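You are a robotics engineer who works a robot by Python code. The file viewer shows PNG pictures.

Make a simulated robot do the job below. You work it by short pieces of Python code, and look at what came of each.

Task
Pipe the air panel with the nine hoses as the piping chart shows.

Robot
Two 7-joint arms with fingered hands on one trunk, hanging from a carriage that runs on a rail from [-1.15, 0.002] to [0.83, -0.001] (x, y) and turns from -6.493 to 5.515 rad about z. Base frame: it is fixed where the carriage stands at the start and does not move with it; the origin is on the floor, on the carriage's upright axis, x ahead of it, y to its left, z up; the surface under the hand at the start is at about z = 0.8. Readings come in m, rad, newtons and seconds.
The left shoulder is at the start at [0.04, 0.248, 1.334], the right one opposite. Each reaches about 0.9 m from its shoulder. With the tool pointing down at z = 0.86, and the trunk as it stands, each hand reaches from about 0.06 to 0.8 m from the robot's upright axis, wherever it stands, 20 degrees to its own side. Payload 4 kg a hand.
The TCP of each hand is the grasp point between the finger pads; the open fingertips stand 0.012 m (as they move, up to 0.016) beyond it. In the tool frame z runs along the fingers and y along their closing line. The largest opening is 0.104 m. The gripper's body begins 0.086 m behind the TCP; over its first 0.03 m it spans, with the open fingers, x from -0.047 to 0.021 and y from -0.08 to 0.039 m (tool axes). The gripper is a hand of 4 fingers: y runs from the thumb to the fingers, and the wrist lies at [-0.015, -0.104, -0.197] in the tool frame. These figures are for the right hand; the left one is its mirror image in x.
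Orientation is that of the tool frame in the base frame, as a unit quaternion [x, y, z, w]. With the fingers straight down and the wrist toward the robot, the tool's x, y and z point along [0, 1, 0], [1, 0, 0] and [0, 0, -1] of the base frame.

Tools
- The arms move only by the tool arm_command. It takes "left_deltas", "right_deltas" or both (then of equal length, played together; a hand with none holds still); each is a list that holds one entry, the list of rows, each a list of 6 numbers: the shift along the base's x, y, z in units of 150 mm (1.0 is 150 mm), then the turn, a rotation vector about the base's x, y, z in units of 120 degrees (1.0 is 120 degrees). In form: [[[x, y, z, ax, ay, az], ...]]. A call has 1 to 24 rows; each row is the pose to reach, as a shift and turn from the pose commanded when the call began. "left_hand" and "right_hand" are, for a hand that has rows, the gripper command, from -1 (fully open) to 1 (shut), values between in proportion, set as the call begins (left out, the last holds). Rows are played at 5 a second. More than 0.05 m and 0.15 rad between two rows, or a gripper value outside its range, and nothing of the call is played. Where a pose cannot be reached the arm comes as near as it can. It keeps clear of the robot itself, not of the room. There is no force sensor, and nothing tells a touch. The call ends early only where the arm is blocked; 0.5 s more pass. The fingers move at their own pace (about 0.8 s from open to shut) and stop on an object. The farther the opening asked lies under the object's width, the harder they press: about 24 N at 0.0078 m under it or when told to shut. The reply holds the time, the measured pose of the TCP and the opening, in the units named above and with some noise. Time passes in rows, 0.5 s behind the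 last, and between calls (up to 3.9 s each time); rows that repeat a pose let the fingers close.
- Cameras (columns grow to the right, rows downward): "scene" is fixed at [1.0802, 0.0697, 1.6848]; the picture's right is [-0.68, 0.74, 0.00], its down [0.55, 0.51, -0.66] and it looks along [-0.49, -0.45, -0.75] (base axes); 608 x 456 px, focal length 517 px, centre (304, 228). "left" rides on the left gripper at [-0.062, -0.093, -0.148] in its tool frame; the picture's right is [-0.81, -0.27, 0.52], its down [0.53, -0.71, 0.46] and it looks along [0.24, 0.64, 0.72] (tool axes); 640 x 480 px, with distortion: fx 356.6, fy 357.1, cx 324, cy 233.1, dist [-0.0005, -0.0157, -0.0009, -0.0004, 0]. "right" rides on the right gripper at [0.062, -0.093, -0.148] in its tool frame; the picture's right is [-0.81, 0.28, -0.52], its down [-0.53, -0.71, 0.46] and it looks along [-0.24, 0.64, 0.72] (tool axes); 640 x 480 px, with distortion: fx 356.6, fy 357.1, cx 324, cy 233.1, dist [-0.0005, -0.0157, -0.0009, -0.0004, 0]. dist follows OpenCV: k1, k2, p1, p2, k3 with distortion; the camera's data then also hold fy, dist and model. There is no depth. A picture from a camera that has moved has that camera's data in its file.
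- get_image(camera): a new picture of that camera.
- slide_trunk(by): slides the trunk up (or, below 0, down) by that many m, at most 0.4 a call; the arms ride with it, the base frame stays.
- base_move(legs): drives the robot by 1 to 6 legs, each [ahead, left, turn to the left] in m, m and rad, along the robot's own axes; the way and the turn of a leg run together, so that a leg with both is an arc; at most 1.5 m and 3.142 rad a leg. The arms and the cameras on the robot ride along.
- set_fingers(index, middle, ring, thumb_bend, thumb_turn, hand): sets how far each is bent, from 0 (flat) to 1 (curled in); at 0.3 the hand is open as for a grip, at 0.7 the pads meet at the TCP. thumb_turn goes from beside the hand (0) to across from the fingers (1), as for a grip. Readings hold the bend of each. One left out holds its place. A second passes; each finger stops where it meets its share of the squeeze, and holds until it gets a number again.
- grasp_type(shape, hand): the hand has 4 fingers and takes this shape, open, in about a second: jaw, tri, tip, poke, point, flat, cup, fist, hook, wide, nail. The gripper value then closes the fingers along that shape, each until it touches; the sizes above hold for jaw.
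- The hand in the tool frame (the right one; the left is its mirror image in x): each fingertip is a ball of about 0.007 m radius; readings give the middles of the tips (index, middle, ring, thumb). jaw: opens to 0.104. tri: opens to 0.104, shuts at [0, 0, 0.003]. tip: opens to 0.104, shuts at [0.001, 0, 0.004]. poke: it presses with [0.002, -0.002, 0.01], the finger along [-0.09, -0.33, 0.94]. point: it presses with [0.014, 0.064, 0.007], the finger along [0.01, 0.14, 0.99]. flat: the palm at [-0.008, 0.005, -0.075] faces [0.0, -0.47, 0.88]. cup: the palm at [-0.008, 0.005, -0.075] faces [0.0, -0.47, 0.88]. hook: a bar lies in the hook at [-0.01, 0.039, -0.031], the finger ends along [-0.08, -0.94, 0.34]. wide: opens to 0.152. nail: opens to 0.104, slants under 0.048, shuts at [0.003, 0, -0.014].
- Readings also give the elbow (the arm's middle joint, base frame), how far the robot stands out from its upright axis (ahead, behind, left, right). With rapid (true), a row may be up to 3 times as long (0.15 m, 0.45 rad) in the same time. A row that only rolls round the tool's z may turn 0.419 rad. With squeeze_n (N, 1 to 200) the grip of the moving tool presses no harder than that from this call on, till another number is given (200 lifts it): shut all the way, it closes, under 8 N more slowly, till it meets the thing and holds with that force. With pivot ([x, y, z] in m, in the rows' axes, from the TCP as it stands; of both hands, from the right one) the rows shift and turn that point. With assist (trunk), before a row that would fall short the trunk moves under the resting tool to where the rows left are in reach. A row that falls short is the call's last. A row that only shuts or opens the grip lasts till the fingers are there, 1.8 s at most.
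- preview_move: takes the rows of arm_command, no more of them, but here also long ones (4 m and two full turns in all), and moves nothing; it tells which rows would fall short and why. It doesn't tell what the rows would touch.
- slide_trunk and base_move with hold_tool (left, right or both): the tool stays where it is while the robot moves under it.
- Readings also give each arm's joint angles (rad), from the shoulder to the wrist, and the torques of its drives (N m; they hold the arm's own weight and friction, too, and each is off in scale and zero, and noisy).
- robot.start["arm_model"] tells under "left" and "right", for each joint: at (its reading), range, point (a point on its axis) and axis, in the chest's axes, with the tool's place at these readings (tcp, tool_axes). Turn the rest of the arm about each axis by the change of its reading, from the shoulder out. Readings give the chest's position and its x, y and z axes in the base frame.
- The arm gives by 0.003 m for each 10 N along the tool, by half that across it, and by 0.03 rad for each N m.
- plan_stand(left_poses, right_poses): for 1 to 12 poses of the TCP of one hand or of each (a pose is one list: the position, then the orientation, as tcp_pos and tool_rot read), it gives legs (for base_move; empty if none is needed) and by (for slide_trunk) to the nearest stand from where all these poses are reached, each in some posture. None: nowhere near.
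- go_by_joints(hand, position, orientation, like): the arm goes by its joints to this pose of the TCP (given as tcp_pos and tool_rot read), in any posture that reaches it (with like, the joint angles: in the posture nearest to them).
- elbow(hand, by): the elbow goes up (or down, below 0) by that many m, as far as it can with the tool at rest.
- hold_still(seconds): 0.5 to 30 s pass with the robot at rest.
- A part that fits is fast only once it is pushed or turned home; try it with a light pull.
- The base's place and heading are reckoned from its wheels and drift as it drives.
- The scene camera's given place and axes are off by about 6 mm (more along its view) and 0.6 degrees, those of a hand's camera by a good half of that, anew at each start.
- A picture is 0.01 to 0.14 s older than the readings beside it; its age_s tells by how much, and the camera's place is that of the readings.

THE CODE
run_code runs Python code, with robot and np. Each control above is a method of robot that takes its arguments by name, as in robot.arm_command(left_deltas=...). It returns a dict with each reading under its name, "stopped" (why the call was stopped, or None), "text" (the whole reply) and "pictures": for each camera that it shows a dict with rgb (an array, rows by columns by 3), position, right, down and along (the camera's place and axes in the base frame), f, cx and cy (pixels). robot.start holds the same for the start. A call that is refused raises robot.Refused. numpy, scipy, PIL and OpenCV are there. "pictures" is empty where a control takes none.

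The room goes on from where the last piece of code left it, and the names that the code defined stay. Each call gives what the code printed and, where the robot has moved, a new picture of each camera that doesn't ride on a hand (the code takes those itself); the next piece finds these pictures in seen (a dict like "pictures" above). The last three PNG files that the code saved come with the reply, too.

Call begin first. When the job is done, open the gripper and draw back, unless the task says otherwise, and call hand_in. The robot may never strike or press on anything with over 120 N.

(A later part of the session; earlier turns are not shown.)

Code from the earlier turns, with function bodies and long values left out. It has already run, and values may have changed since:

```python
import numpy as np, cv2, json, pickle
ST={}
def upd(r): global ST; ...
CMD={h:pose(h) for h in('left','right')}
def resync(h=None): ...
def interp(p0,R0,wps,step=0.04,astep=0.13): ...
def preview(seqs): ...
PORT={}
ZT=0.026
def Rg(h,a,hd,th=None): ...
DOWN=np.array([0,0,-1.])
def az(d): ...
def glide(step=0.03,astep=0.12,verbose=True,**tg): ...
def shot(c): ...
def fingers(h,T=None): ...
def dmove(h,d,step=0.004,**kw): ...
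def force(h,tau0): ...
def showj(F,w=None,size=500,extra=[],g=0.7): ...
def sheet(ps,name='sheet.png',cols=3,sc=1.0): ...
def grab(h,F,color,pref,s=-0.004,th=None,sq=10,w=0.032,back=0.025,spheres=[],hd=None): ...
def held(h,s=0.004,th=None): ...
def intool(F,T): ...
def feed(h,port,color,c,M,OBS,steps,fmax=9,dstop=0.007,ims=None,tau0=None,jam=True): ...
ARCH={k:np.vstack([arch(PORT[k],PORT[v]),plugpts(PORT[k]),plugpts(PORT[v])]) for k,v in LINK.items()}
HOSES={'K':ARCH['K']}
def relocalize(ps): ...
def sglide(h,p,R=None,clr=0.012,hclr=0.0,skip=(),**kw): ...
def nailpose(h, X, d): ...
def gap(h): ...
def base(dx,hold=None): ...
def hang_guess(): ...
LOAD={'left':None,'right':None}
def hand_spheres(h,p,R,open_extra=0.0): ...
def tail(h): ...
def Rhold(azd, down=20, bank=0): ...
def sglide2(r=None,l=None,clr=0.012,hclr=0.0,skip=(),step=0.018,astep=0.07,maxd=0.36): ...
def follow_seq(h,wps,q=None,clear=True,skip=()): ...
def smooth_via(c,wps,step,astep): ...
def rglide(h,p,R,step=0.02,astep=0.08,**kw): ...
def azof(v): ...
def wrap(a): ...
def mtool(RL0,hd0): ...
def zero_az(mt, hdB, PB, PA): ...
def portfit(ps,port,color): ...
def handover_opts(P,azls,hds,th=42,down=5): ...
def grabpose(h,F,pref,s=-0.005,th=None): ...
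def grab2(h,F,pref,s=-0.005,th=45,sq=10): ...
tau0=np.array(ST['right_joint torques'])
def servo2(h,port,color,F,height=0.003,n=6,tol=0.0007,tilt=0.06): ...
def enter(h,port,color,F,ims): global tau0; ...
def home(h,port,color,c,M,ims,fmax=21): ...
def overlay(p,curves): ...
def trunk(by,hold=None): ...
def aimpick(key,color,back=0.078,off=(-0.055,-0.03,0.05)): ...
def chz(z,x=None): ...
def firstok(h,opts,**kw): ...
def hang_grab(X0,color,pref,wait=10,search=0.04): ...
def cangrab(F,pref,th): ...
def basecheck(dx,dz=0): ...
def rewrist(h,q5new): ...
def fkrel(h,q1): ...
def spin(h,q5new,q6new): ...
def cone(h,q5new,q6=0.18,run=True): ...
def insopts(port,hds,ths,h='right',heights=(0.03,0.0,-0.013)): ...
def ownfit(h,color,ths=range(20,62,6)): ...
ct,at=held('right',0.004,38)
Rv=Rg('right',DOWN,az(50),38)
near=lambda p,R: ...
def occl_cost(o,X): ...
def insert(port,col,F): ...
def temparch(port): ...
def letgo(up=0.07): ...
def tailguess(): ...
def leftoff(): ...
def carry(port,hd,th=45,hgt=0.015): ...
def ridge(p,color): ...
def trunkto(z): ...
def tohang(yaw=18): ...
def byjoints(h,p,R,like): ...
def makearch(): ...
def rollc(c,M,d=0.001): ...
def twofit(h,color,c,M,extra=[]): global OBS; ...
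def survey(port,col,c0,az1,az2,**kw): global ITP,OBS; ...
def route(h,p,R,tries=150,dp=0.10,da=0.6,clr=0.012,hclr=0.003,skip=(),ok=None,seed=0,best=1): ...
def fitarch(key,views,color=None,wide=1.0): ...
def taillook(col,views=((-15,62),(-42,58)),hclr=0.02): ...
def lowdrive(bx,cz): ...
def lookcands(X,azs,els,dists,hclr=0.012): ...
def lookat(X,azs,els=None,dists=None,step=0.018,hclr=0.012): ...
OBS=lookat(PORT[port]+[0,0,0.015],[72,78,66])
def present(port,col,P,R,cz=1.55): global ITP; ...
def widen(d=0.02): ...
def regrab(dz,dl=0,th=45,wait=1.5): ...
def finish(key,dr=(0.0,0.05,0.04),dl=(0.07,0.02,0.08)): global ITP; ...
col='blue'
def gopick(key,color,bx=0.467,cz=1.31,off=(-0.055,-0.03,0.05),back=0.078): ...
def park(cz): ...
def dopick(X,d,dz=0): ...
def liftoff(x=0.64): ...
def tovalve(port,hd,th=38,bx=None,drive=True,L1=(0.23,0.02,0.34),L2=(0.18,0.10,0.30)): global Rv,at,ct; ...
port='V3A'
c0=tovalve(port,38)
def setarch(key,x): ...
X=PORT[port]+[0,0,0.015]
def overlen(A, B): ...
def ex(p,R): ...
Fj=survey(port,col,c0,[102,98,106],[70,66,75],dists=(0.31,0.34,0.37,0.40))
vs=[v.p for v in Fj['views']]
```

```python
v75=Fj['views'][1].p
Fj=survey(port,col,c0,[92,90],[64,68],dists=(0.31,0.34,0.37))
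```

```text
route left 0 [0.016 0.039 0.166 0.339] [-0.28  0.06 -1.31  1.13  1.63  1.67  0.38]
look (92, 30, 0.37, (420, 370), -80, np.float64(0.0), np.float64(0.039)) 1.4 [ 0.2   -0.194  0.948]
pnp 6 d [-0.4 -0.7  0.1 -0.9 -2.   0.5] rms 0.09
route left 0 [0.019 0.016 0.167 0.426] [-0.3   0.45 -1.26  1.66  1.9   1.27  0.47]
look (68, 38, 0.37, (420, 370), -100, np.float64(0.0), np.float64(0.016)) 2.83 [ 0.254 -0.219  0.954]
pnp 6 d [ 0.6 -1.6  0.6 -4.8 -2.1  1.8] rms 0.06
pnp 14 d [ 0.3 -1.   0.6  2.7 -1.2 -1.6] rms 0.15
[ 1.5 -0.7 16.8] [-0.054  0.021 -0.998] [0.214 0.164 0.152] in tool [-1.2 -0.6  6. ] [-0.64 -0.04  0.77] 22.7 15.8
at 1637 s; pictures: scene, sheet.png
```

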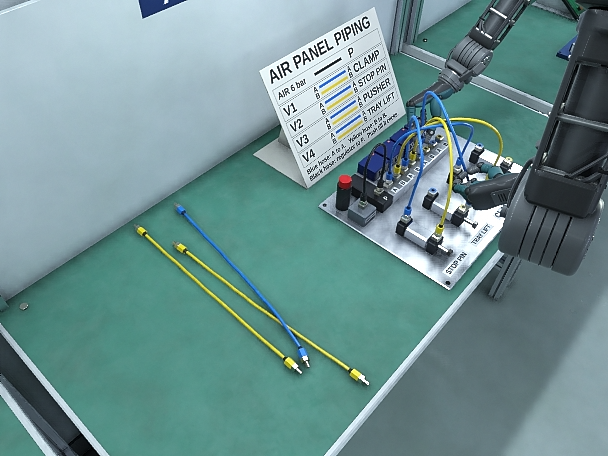

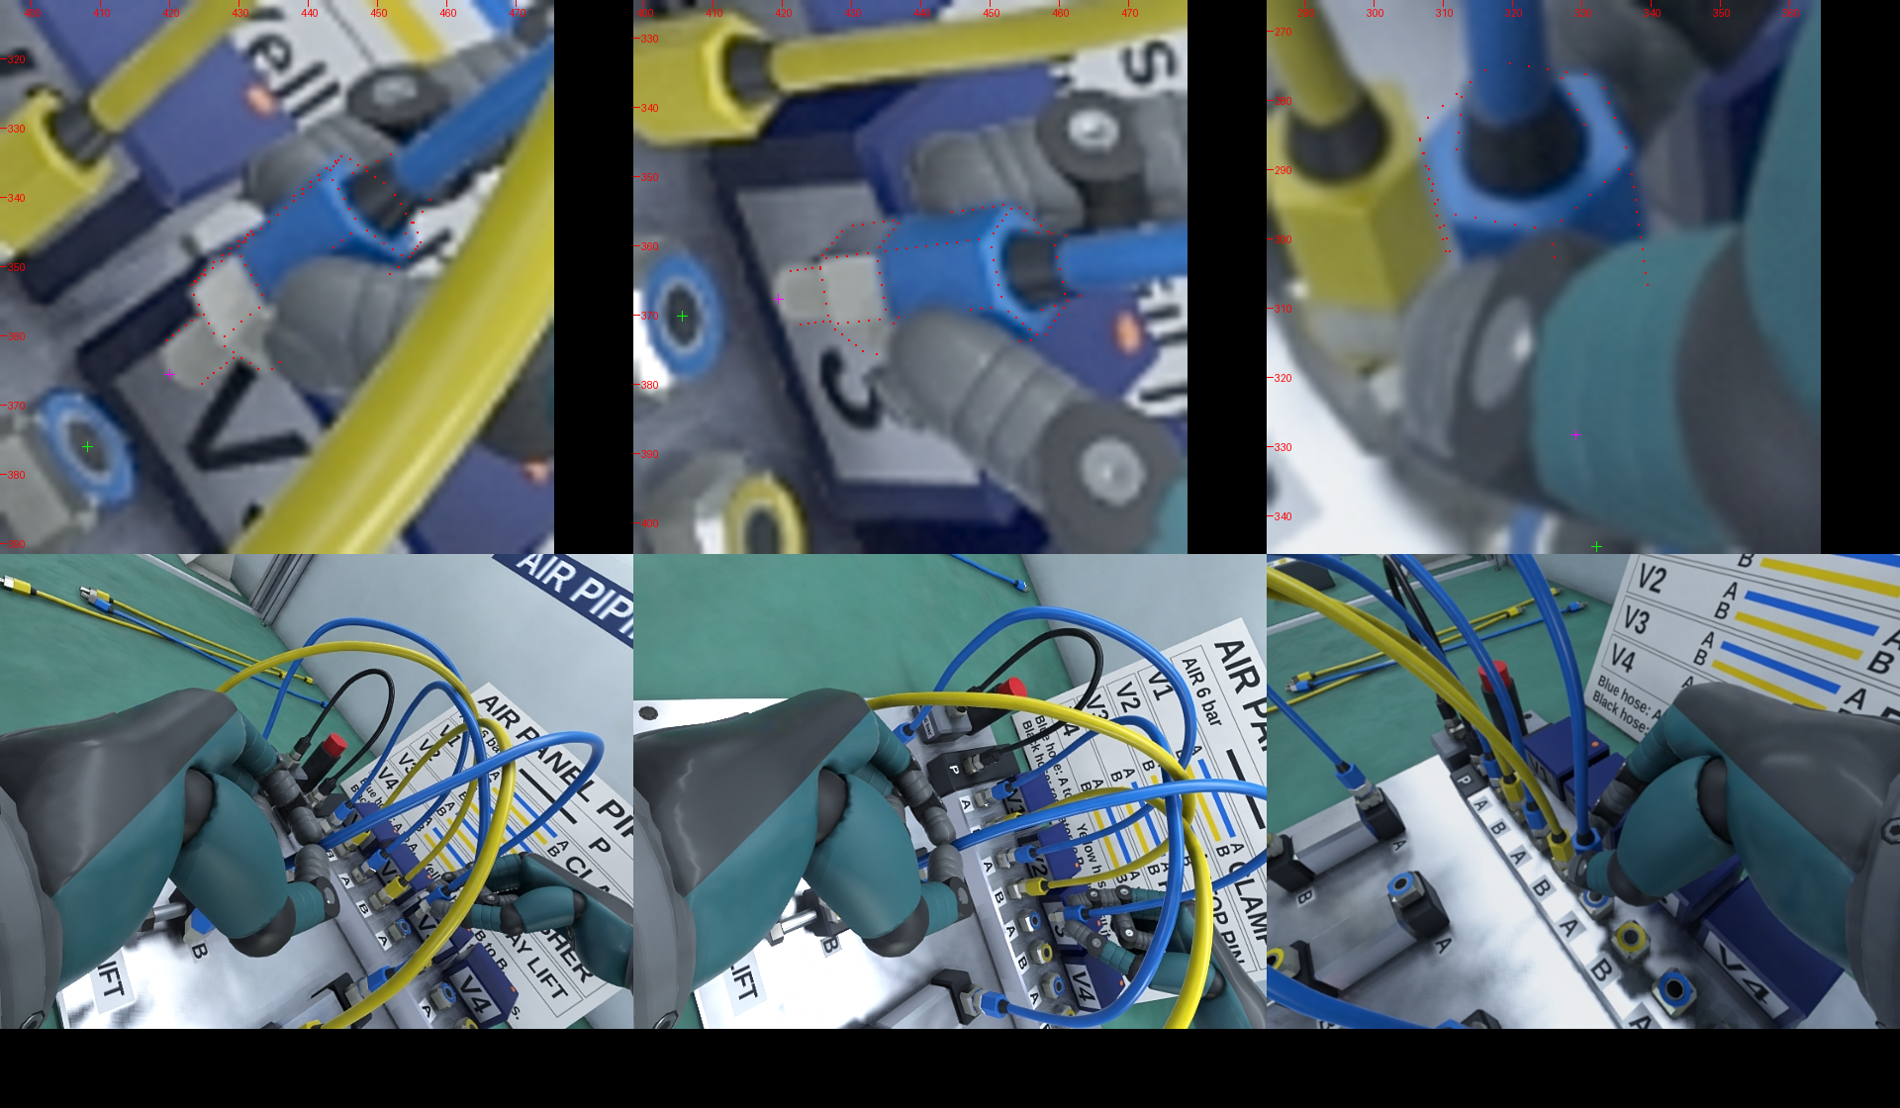

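```python
c,M,ok=insert(port,col,Fj)
```

```text
aligned [0.9 0.8 6.7] [ 0.03   0.006 -1.   ]
servo [-1.5 -0.9  2.1] [ 0.01  -0.007 -1.   ] [0.191 0.164] in tool [-1.4 -0.3  6. ] [-0.64 -0.03  0.77] 22.7
servo [-0.3  0.4  2.4] [ 0.007  0.002 -1.   ] [0.2   0.168] in tool [-0.9 -0.4  6.1] [-0.64 -0.04  0.77] 22.7
nom 2.0 depth 1.9 lat -0.9 a [ 0.03  0.05 -1.  ] F [-1.4  0.9  1.8] gap 22.7 sc 0.20
nom 4.0 depth 3.0 lat 0.8 a [-0.04  0.03 -1.  ] F [-0.1  0.1  0.5] gap 19.0 sc 0.20
nom 7.0 depth 3.1 lat 0.8 a [ 0.   0.1 -1. ] F [-0.4  0.4  3.6] gap 19.5 sc 0.19
nom 10.0 depth 4.4 lat 1.3 a [-0.07  0.07 -0.99] F [-0.5  0.9  7.6] gap 18.8 sc 0.19
at 1644 s; pictures: scene, sheet.png
```

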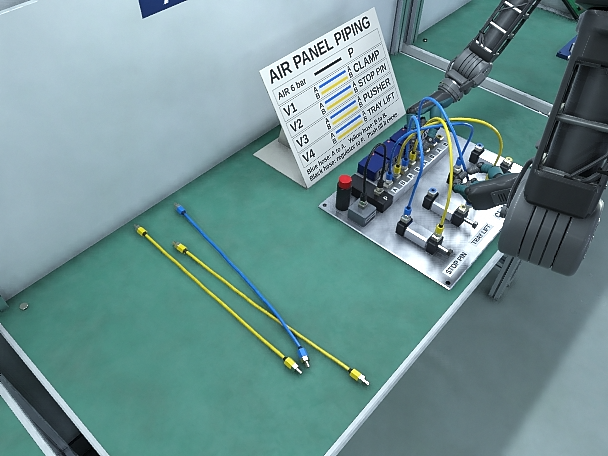

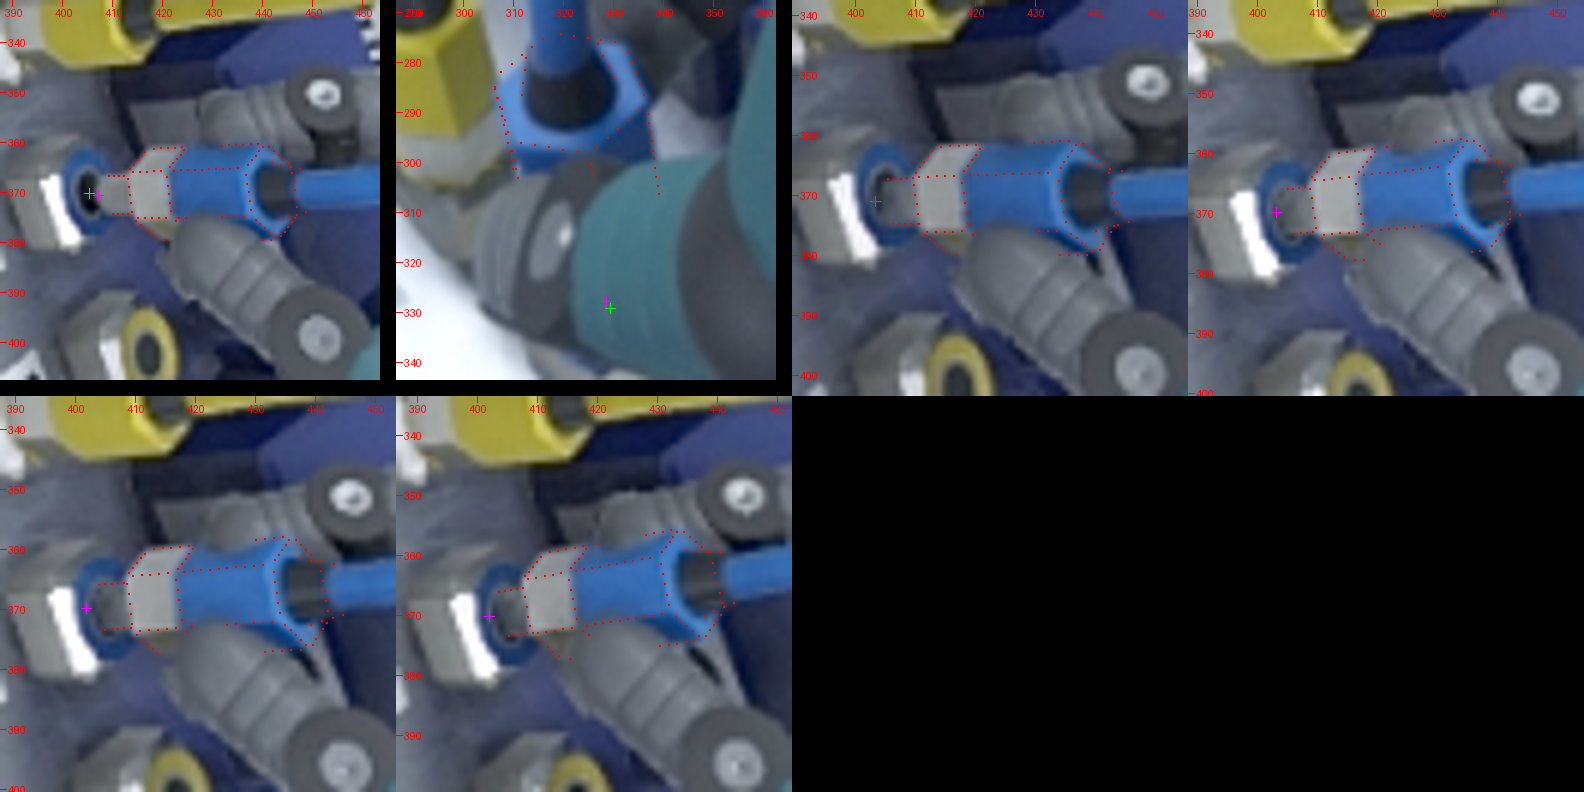

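```python
ITP=None; F=twofit('right',col,c,M); it=intool(F,F['T'])
print(((F['tip']-PORT[port])*1000).round(1),F['a'].round(3),F['each'],(it[0]*1000).round(1),it[1][:,2].round(2),it[1][:,0].round(2),np.array(ST['right_fingertips'])[[0,3]],force('right',tau0))
sheet(showj(F,w=80,size=720),cols=2)
```

```text
[-0.2 -0.1 -5.6] [-0.058  0.109 -0.992] [np.float64(0.195), np.float64(0.164)] [-0.7  1.2  5.4] [-0.62 -0.17  0.77] [0.78 0.01 0.63] [[ 0.0016  0.0075  0.0032]
 [ 0.0022 -0.0113  0.0021]] [-0.4527  0.8705  7.6092]
at 1644 s; pictures: sheet.png
```

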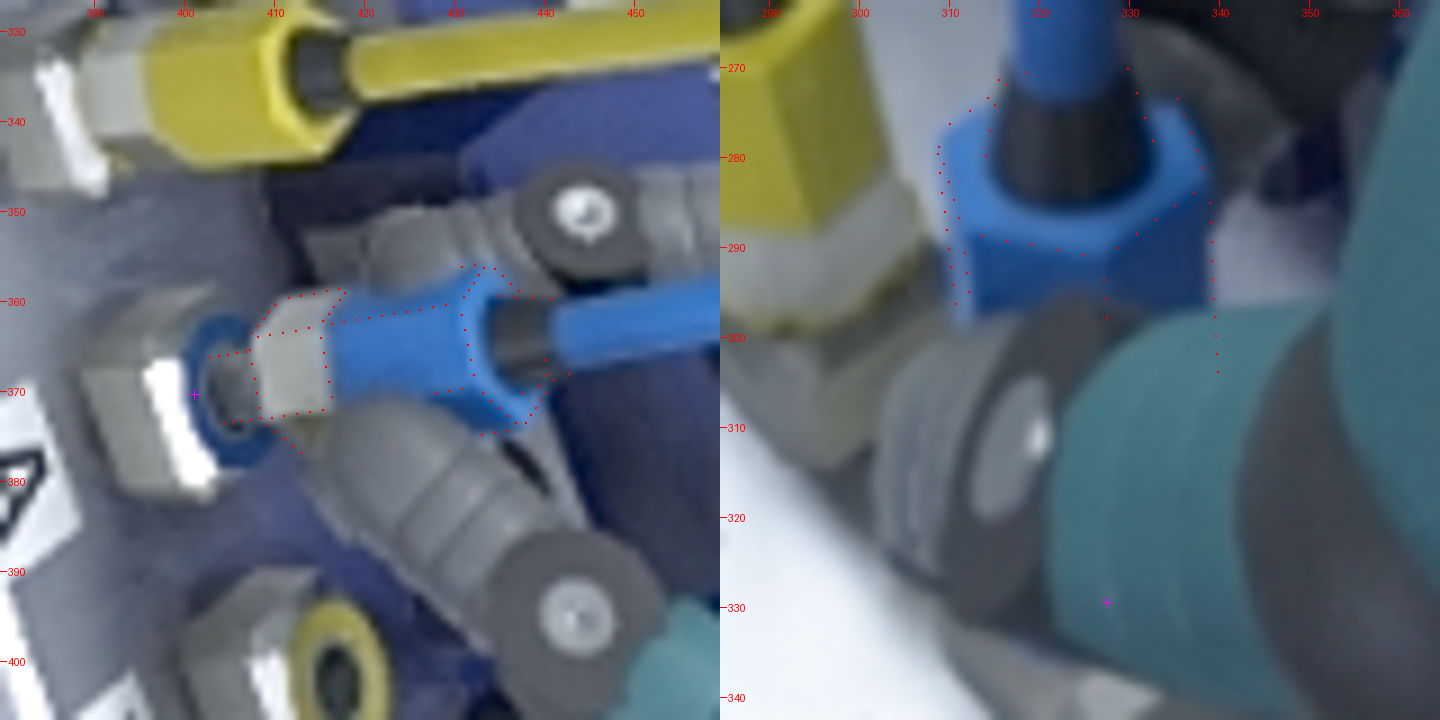

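```python
ims=[]; dmove('right',[-0.001,0.002,0])
c,M,F=feed('right',port,col,F['c'],F['M'],OBS,[0,0.002],dstop=0.0065,ims=ims,tau0=tau0,jam=False)
if gap('right')>17.5: c,M,ok=home('right',port,col,c,M,ims)
sheet(ims,cols=4)
```

```text
nom 5.6 depth 5.9 lat 0.5 a [-0.04  0.03 -1.  ] F [ 0.8 -0.4  5.1] gap 21.2 sc 0.19
nom 7.6 depth 6.6 lat 0.3 a [-0.06  0.02 -1.  ] F [ 0.7 -0.6  7.6] gap 19.4 sc 0.19
home depth 7.8 a [ 0.02  0.08 -1.  ] F [-0.4  1.3 13.7] gap 18.6 sc 0.19
home depth 9.4 a [-0.03  0.02 -1.  ] F [-1.   1.5 17.4] gap 18.6 sc 0.19
home depth 13.9 a [-0.03  0.05 -1.  ] F [-0.   1.4 16.3] gap 18.9 sc 0.19
pull [ 2.1 -3.  -5.7] depth 13.7
holds True
at 1652 s; pictures: scene, sheet.png
```

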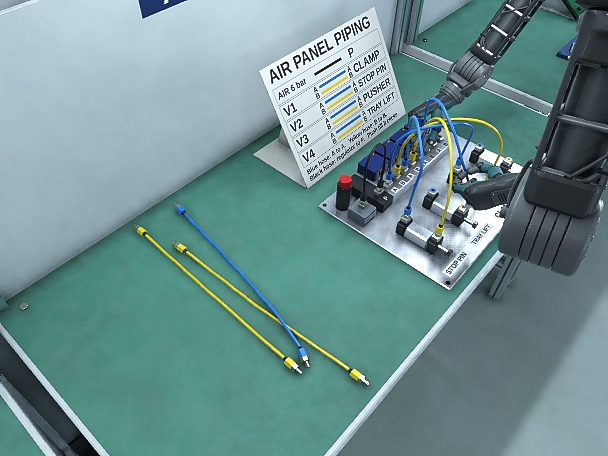

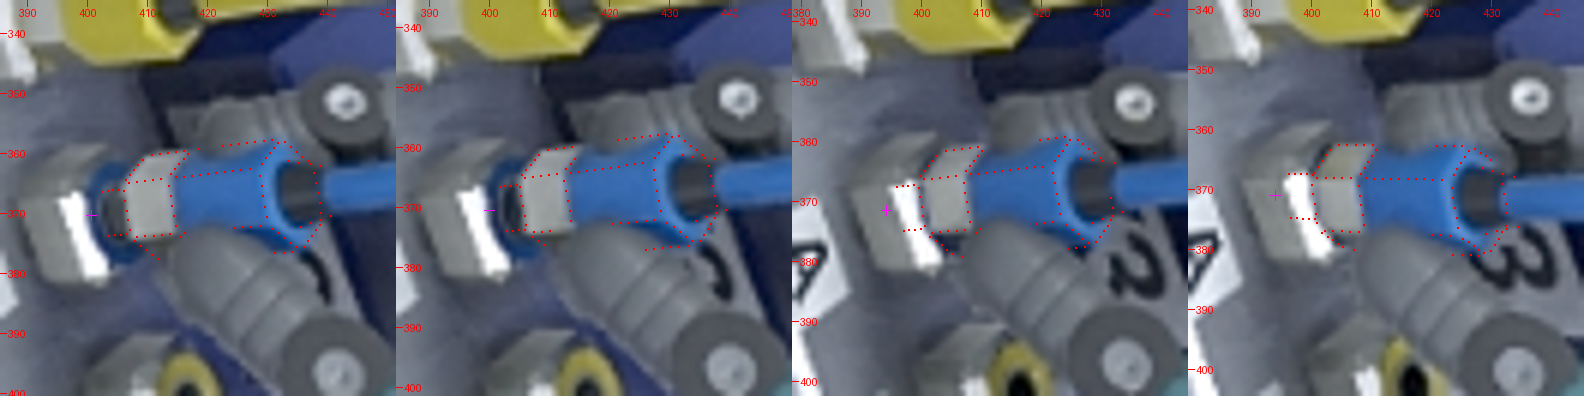

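```python
def present(port,col,P,R,cz=1.55,refit=False):
    global ITP
    ITP=None; letgo(0.10)
    t,_=CMD['left']; rglide('left',[t[0],t[1]+0.035,1.01],CMD['left'][1],step=0.018,astep=0.08,hclr=0.008,dp=0.03,da=0.2)
    rglide('left',P,R,step=0.018,astep=0.08,hclr=0.008,dp=0.03,da=0.3)
    if cz-ST['chest position'][2]>0.01: trunk(cz-ST['chest position'][2],'left')
    temparch(port); ARCH['tmp']=HOSES['tmp']
    v0=shot('right')
    Pp=PORT[port]; rglide('right',[Pp[0]-0.03,-0.33,1.18],Rg('right',DOWN,az(0),45),step=0.02,hclr=0.015); upd(robot.hold_still(seconds=1))
    vs=[v0,shot('left'),shot('right'),shot('scene')]; ks=[k for k in HOSES if k[0]=='V']
    if refit:
        for k in ks: fitarch(k,vs,wide=2)
    fitarch('tmp',vs,color=col,wide=2)
    sheet([overlay(x,[HOSES[k] for k in ks+['tmp']]) for x in vs],cols=2); print(gap('left'))
present(port,col,[0.26,-0.17,1.05],Rhold(190,0))
```

```text
route left 0 [0.052 0.023 0.233 0.593] [-0.33  0.54 -1.36  1.85  1.89  1.41  0.4 ]
route left 0 [0.079 0.025 0.252 0.646] [-0.    0.88 -1.58  1.72  1.01  1.05  0.88]
trunk [0.1999, -0.0005, 1.5507] None
route right 0 [0.188 0.099 0.209 0.118] [-0.11  1.06 -0.76  2.4   0.09 -0.57  1.64]
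tmp [ 22.  -2. -38.  22. -28.  20.] 811
15.8
at 1671 s; pictures: scene, sheet.png
```

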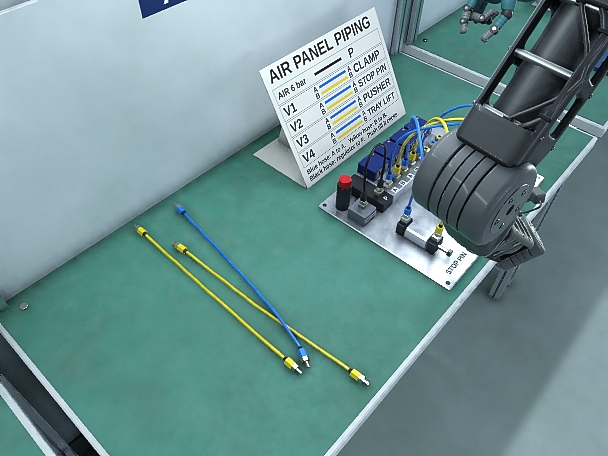

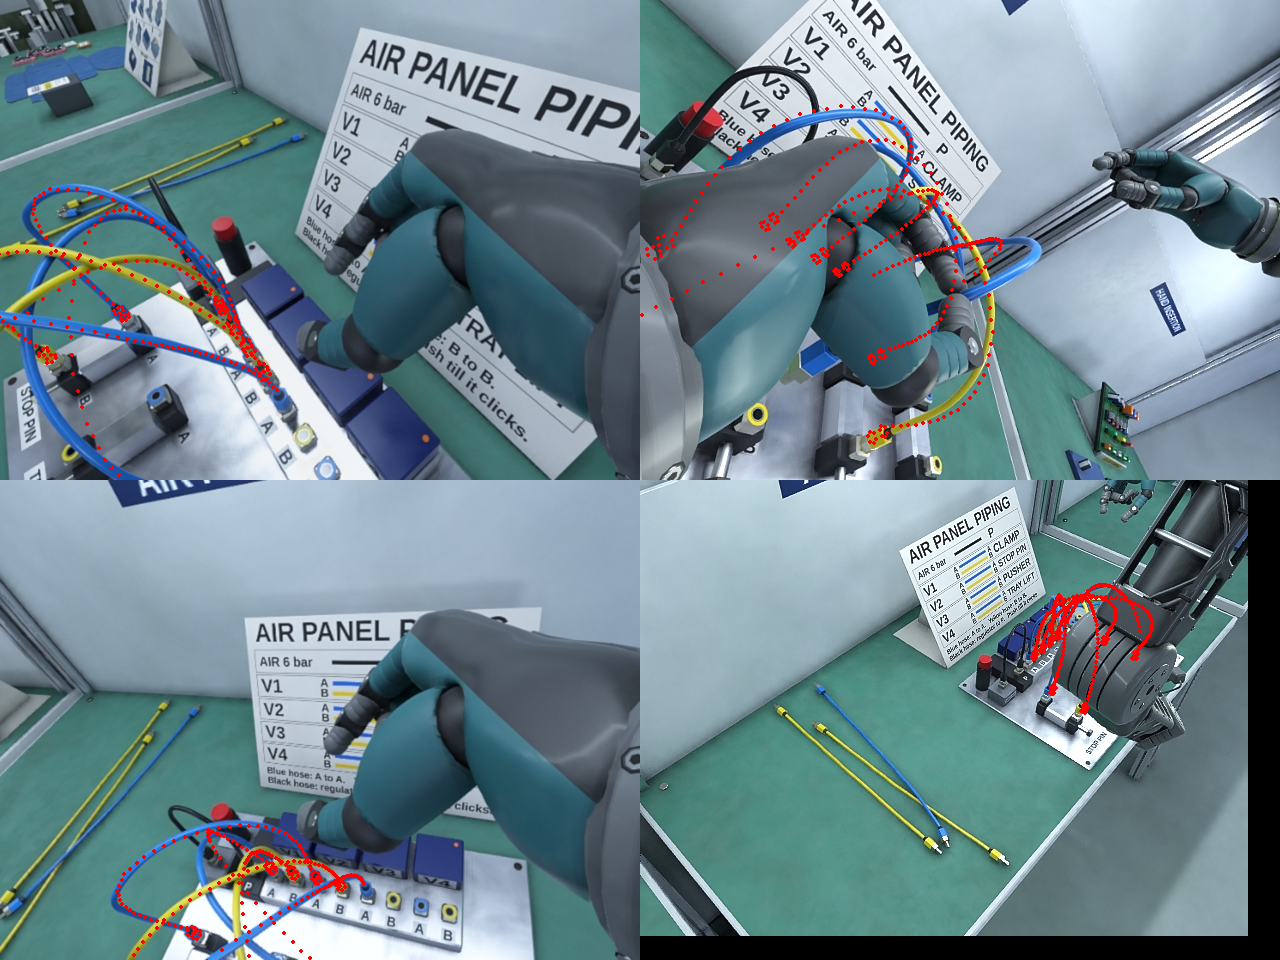

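```python
widen(0.03); Fa=taillook(col,hclr=0.012)
```

```text
route right 4 [0.146 0.025 0.039 0.09 ] [-1.03 -0.08 -0.23  1.79 -1.03  0.46  1.78]
route right 3 [0.144 0.035 0.033 0.044] [-1.11 -0.13 -0.47  1.65  0.36  0.6   0.47]
locate [ 0.2854 -0.1717  0.9724] [-0.005  0.007 -1.   ] corner az 40 col [0.75, 0.75] res 0.9 [np.float64(0.174), np.float64(0.172)]
refit [ 0.2854 -0.1717  0.9724] [-0.01  0.01 -1.  ] 40 [np.float64(0.174), np.float64(0.172)]
[-0.942, 0.11, -0.723, 1.658, 0.901, 0.759, 0.12]
at 1683 s; pictures: scene, sheet.png
```

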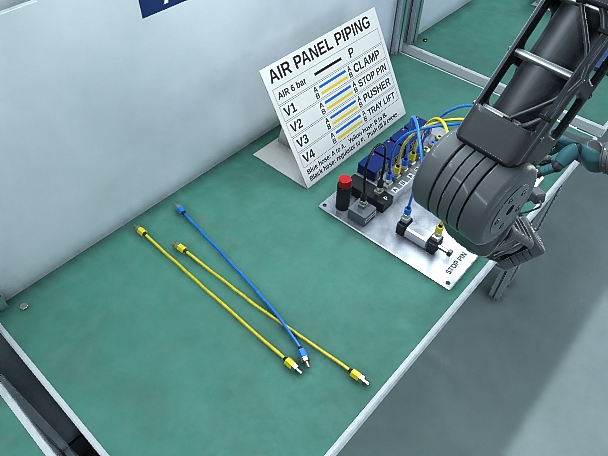

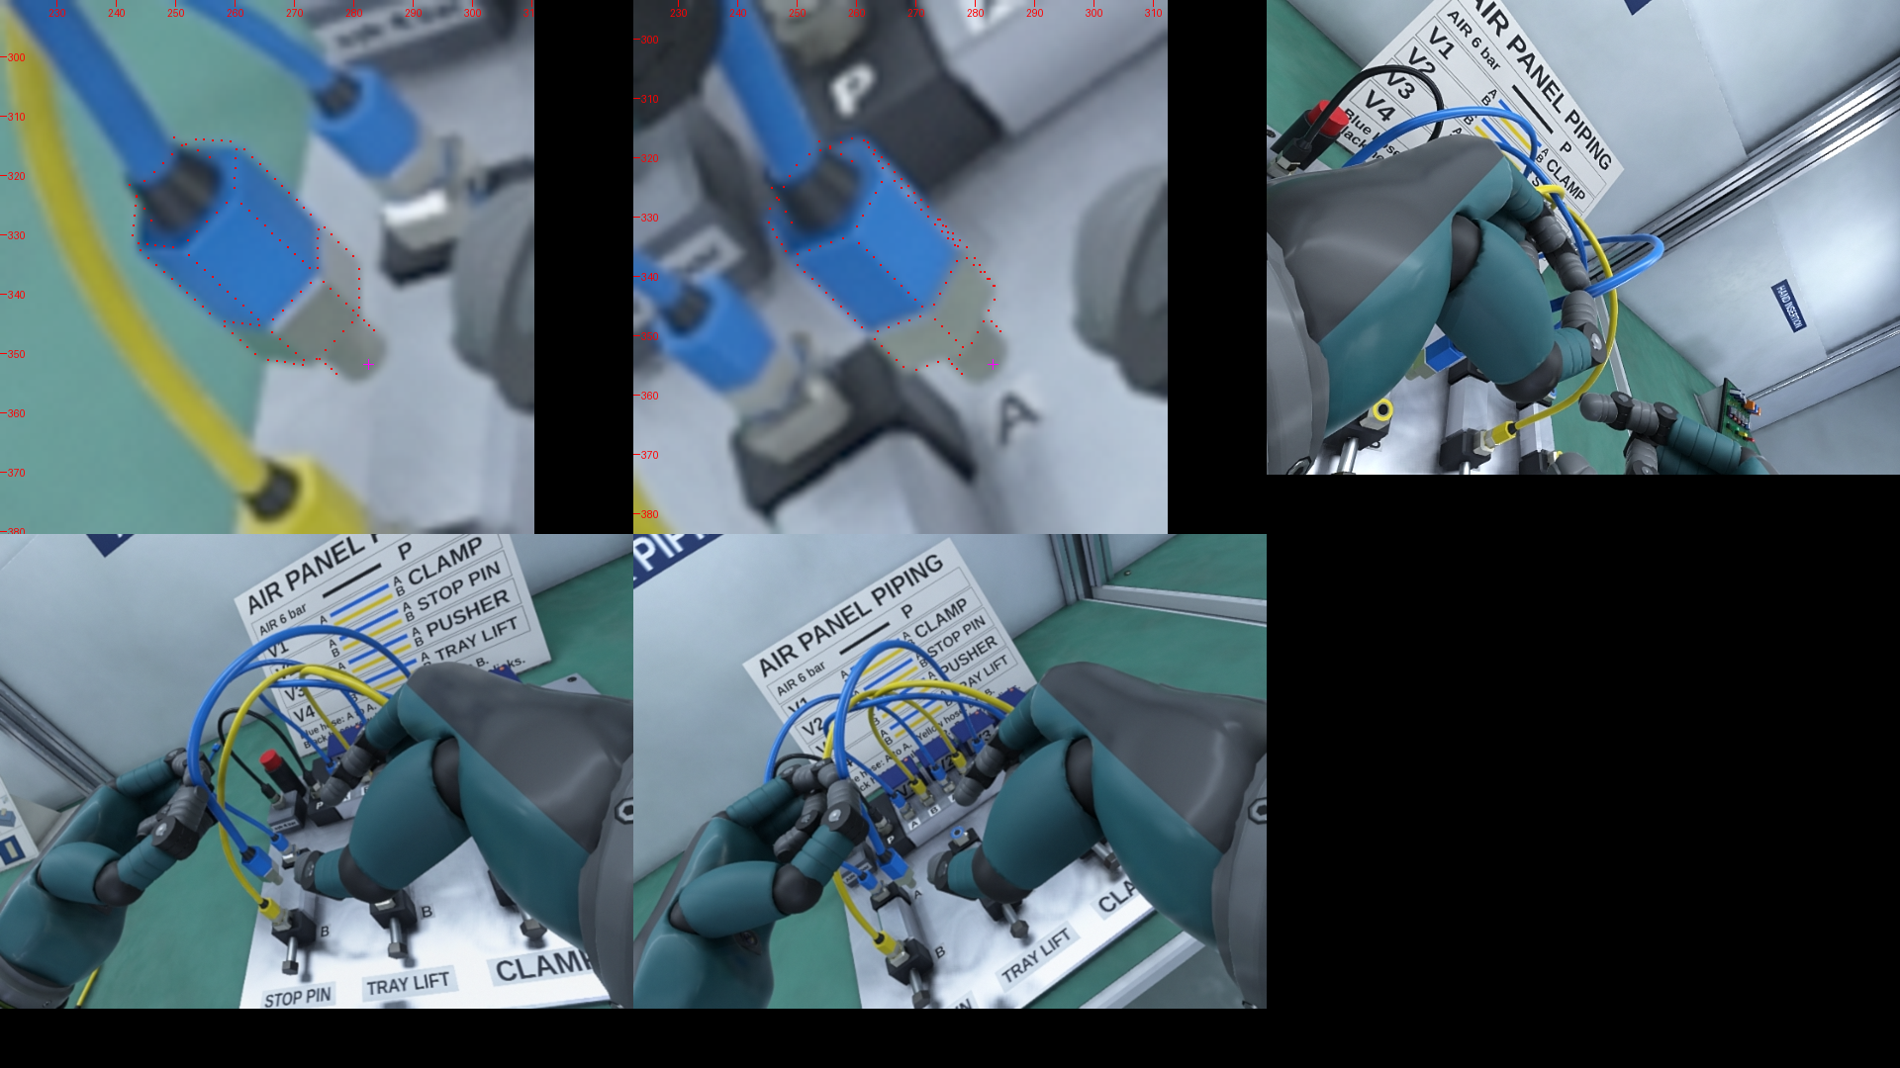

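```python
LOAD['left']=None
th=45 if cangrab(Fa,-30,45) else 50
assert cangrab(Fa,-30,th)
ims=grab('right',Fa,col,-30,s=-0.004,th=th,spheres=fingers('left')); sheet(ims); print(ST['right_joint angles'])
HOSES.pop('tmp'); insopts('PA',range(-30,51,10),(45,))
```

```text
45 -20 (array([-0.85, -0.04, -0.59,  1.69,  1.31,  0.25, -0.66]), array([0.117, 0.016, 0.012, 0.206])) True 
45 -20 (array([-0.85, -0.04, -0.59,  1.69,  1.31,  0.25, -0.66]), array([0.117, 0.016, 0.012, 0.206])) True 
grab shift [-0.8  1.3 -1.3] col 0.41 [np.float64(0.167)]
closed 0.0093 [0.0011 0.0081 0.0042] [-0.0004 -0.0151  0.0031] gap 23.3
[-0.717, 0.133, -0.768, 1.695, 1.597, 0.445, -0.759]
PA th 45 -30:10/90 -20:10/92 -10:10/94 0:10/95 10:10/93 20:10/90 30:10/88 40:10/85 50:10/82
at 1688 s; pictures: scene, sheet.png
```

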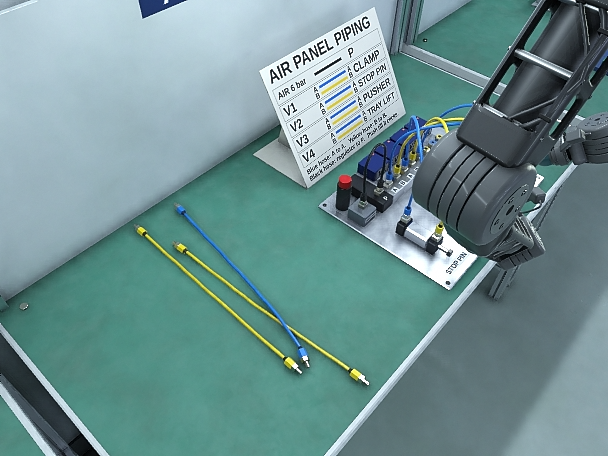

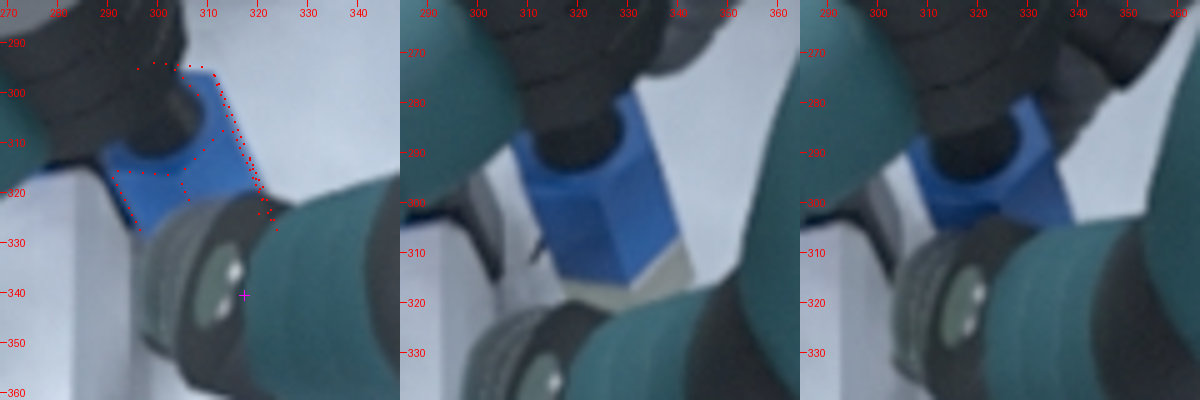

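```python
leftoff()
def path(h,wps,hclr=0.012,step=0.015):
    wps=[(np.array(p,float),R) for p,R in wps]; f=follow_seq(h,wps); print('path',None if f is None else (f[0].round(2),f[1].round(3)))
    assert f is not None and f[1][0]>0.012 and f[1][1]>hclr and f[1][2]>0.008 and preview({h:interp(*CMD[h],wps,0.03,0.12)})[0]
    for w in wps: glide(**{h:w},step=step,astep=0.07,verbose=False)
G=lambda hd,th=45: Rg('right',DOWN,az(hd),th)
path('right',[([0.23,-0.135,1.0],G(-15)),([0.12,-0.125,1.02],G(0)),([0.03,-0.18,1.0],G(15))],hclr=0.01); print(gap('right'))
port='PA'; c0=carry(port,28,45)
sheet([shot('left'),shot('right')],cols=2)
X=PORT[port]+[0,0,0.015]
for azs in ([0],[15],[30],[45],[55],[65],[75],[85]):
    cs=lookcands(X,azs,(25,32,40),(0.24,0.28,0.32))
    print(azs,len(cs),[(round(float(c_[0]),2),c_[1].round(2).tolist(),c_[3][1:3],float(c_[3][5]),float(c_[3][6])) for c_ in cs[:2]])
```

```text
right gap 23.3
path (array([-0.16,  1.2 , -1.18,  1.92,  0.94,  0.27,  0.52]), array([0.124, 0.036, 0.073, 0.396]))
23.3
route right 0 [0.078 0.096 0.293 0.717] [ 0.58  0.98 -1.78  1.49  0.29  0.41  1.36]
23.3 [0.56, 0.874, -1.812, 1.309, 0.346, 0.492, 1.312]
[0] 0 []
[15] 11 [(1.32, [0.15, -0.24, 0.89], (40, 0.28), 0.0, 0.015), (1.48, [0.17, -0.26, 0.92], (40, 0.32), 0.0, 0.017)]
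[30] 31 [(0.74, [0.17, -0.25, 0.91], (25, 0.32), 0.0, 0.022), (0.75, [0.18, -0.27, 0.92], (25, 0.32), 0.0, 0.022)]
[45] 52 [(0.7, [0.16, -0.25, 0.89], (25, 0.28), 0.0, 0.023), (0.79, [0.17, -0.23, 0.93], (25, 0.32), 0.0, 0.027)]
[55] 76 [(0.92, [0.15, -0.24, 0.92], (25, 0.28), 0.0, 0.018), (0.97, [0.18, -0.2, 0.91], (25, 0.32), 0.0, 0.026)]
[65] 111 [(1.02, [0.15, -0.16, 0.89], (25, 0.32), 0.0, 0.03), (1.03, [0.11, -0.14, 0.87], (25, 0.32), 0.0, 0.037)]
[75] 165 [(1.02, [0.11, -0.14, 0.89], (25, 0.32), 0.0, 0.037), (1.06, [0.08, -0.16, 0.87], (32, 0.28), 0.0, 0.028)]
[85] 221 [(0.93, [0.06, -0.16, 0.86], (25, 0.28), 0.0, 0.046), (0.94, [0.07, -0.17, 0.88], (25, 0.28), 0.0, 0.03)]
at 1703 s; pictures: scene, sheet.png
```

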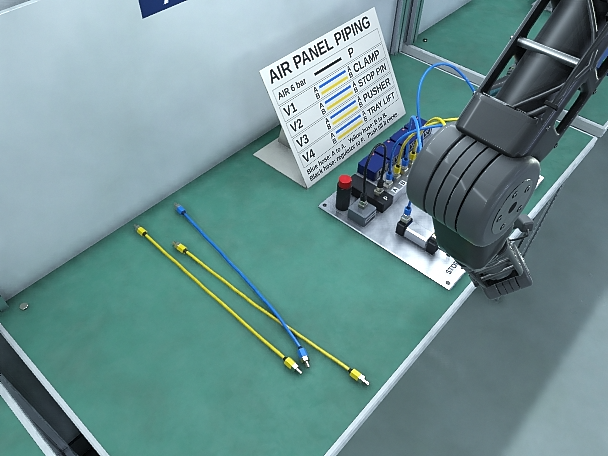

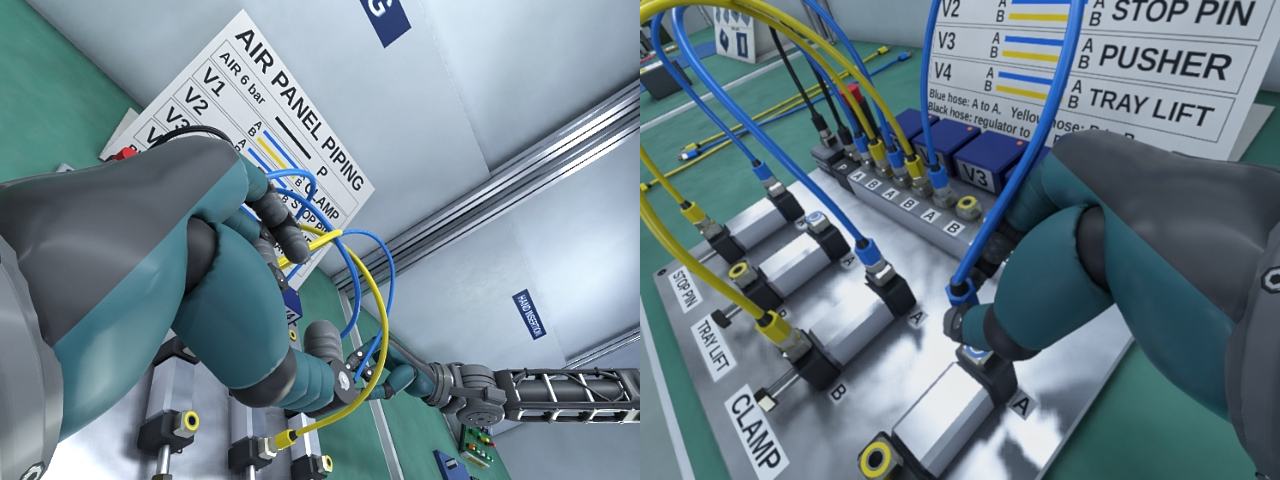

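```python
_lc=lookcands
def lookcands(X,azs,els,dists,hclr=0.012):
    return [c_ for c_ in _lc(X,azs,els,dists,hclr) if c_[1][1]>YMIN]
YMIN=-0.19
t,R=CMD['left']; rglide('left',[0.28,-0.11,1.02],R,hclr=0.012)
Fj=survey(port,col,c0,[90,86],[58,62,54],dists=(0.26,0.30,0.34,0.38))
```

```text
route left 0 [0.133 0.055 0.31  0.755] [-0.03  0.76 -1.7   1.43  0.97  1.25  0.95]
Traceback (most recent call last):
  File "code230", line 6, in <module>
    Fj=survey(port,col,c0,[90,86],[58,62,54],dists=(0.26,0.30,0.34,0.38))
  File "code170", line 4, in survey
    v1=lookat(X,az1,**kw); v2=lookat(X,az2,**kw); vr=pnp(shot('right'),verbose=True); T=toolpose(vr); OBS=v2
  File "code195", line 25, in lookat
    raise RuntimeError('no view')
RuntimeError: no view
at 1705 s; pictures: scene
```

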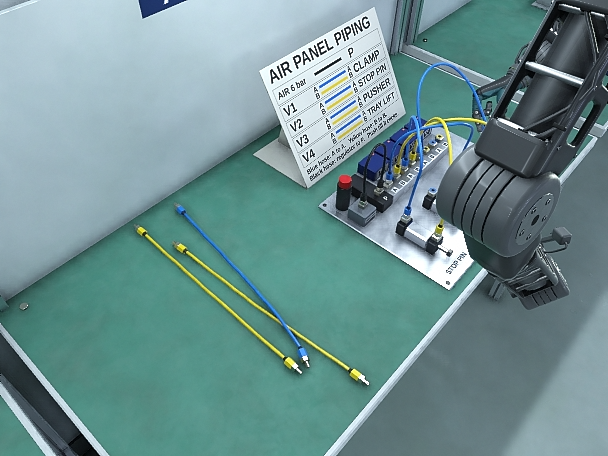

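```python
dmove('right',[0,0,0.012])
base(0.08-ST['chest position'][0],'both'); trunk(1.49-ST['chest position'][2],'both'); print(gap('right'),CMD['right'][0],CMD['left'][0],ST['right_joint angles'],ST['left_joint angles'])
relocalize([shot('right'),shot('left')])
ct,at=held('right',0.005,45); c0=PORT[port]+[0,0,0.015+ZT]; sglide('right',c0-G(28).apply(ct),G(28),step=0.012)
Fj=survey(port,col,c0,[90,86],[58,62,54],dists=(0.26,0.30,0.34,0.38))
```

```text
base [0.0794, -0.0003, 1.5515] [0.0779, -0.0019, -1.57]
trunk [0.0795, -0.001, 1.4919] None
23.3 [ 0.0158 -0.2856  0.9166] [ 0.2795 -0.108   1.0185] [0.548, 0.867, -1.679, 1.676, 0.41, 0.098, 1.229] [0.072, 1.1, -1.838, 1.632, 0.941, 1.379, 1.038]
reloc 23 [0.1 0.6 1.9] rms 0.53
reloc 23 [0.  0.  0.2] rms 0.53
route left 15 [0.019 0.025 0.078 0.168] [-0.28 -0.23 -1.09  0.62  1.48  1.57  0.97]
look (90, 25, 0.26, (420, 370), -100, np.float64(0.0), np.float64(0.03)) 0.86 [ 0.062 -0.188  0.872]
pnp 14 d [-1.1 -1.3  0.2 -2.  -1.8  2.6] rms 0.16
route left 0 [0.017 0.008 0.1   0.436] [-0.31  0.44 -1.38  1.38  1.59  1.36  0.92]
look (58, 25, 0.34, (420, 420), -100, np.float64(0.0), np.float64(0.028)) 0.86 [ 0.155 -0.16   0.901]
pnp 10 d [-1.4  0.1  1.4 -0.7 -4.3  1.6] rms 0.12
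pnp 19 d [ 0.2  0.2 -0.4  1.   2.1  1.5] rms 0.09
[ 2.2  0.1 17.2] [ 0.017  0.039 -0.999] [0.18  0.139 0.186] in tool [-0.8 -1.8  5.1] [-0.68 -0.02  0.73] 23.3 50.4
at 1724 s; pictures: scene, sheet.png
```

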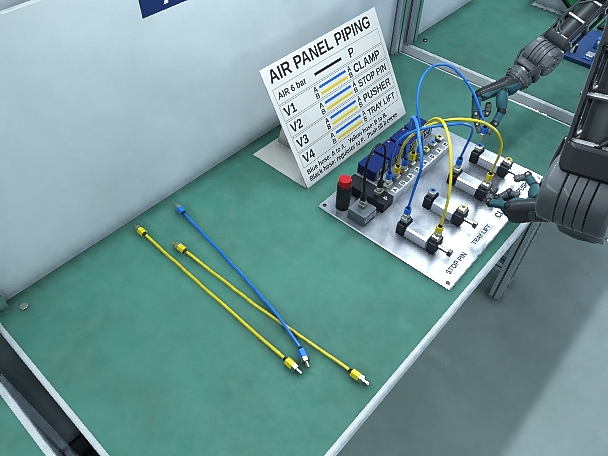

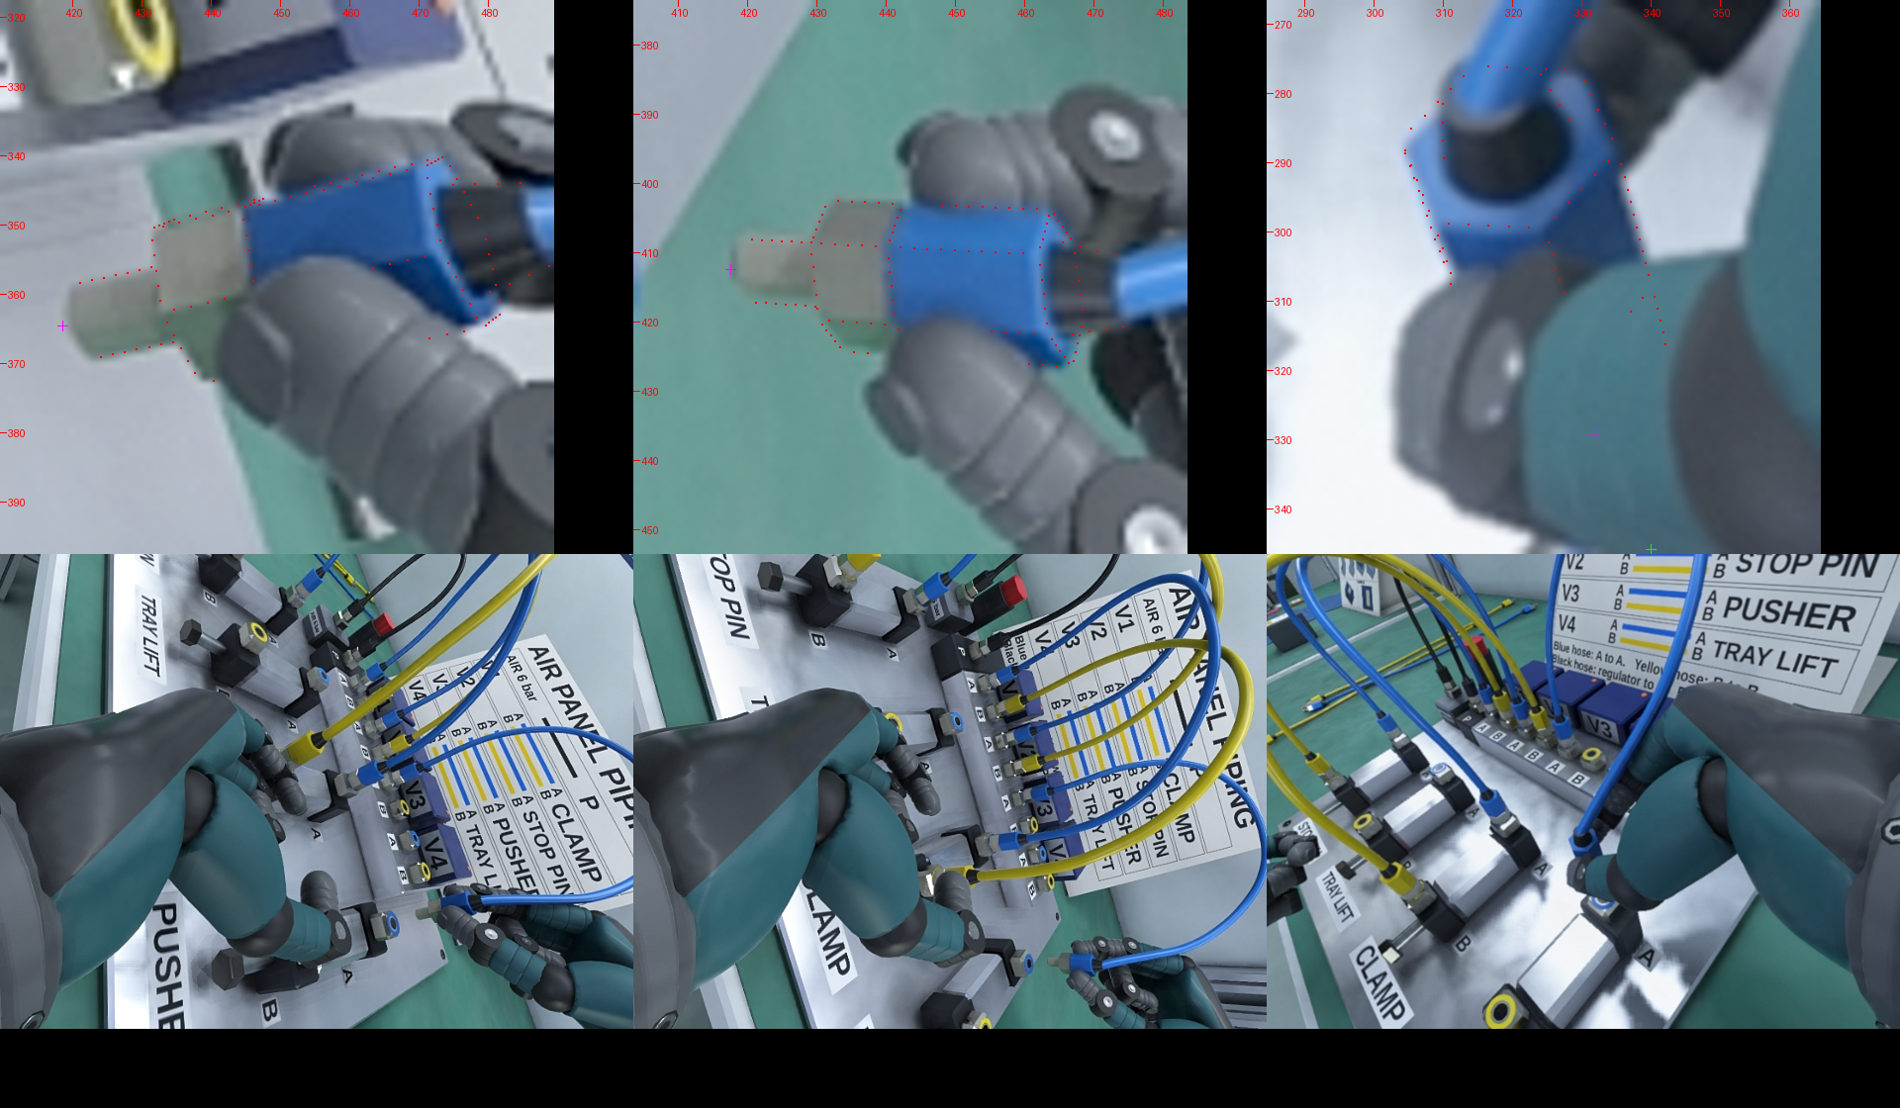

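```python
vs=[v.p for v in Fj['views']]+[shot('scene')]
for k in('V1A','V1B','V2A','V2B'): fitarch(k,vs,wide=2)
fitarch('V3A',vs,wide=3); print(HOSES['V3A'][:49:6].round(3))
sheet([overlay(x,[HOSES[k] for k in('V3A','V1A')]) for x in vs],cols=2)
for k in('V3B','V4A','V4B'): insopts(k,range(20,91,10),(38,))
H3=HOSES.pop('V3A')
```

```text
V1A [-38.  13. -14. -15. -26.  -1.] 944
V1B [-18.  -1.  -5.  -8. -15. -10.] 732
V2A [-13.   2.  27. -13.  -9.  -2.] 758
V2B [-1.  7. -2.  3.  0. -6.] 942
V3A [ 80. -25. -60.   9. -21. -12.] 955
[[ 0.155 -0.374  0.888]
 [ 0.163 -0.395  0.932]
 [ 0.161 -0.417  0.976]
 [ 0.138 -0.431  1.019]
 [ 0.092 -0.428  1.044]
 [ 0.045 -0.41   1.037]
 [ 0.02  -0.38   1.001]
 [ 0.016 -0.336  0.95 ]
 [ 0.021 -0.281  0.89 ]]
V3B th 38 20:2/-31 30:2/-25 40:2/-24 50:3/-13 60:4/-2 70:4/-9 80:4/-15 90:4/-13
V4A th 38 20:2/-16 30:2/-24 40:2/-15 50:3/-6 60:4/3 70:4/11 80:4/14 90:4/14
V4B th 38 20:2/-7 30:2/-3 40:2/3 50:3/8 60:3/14 70:3/17 80:3/21 90:3/24
at 1724 s; pictures: sheet.png
```

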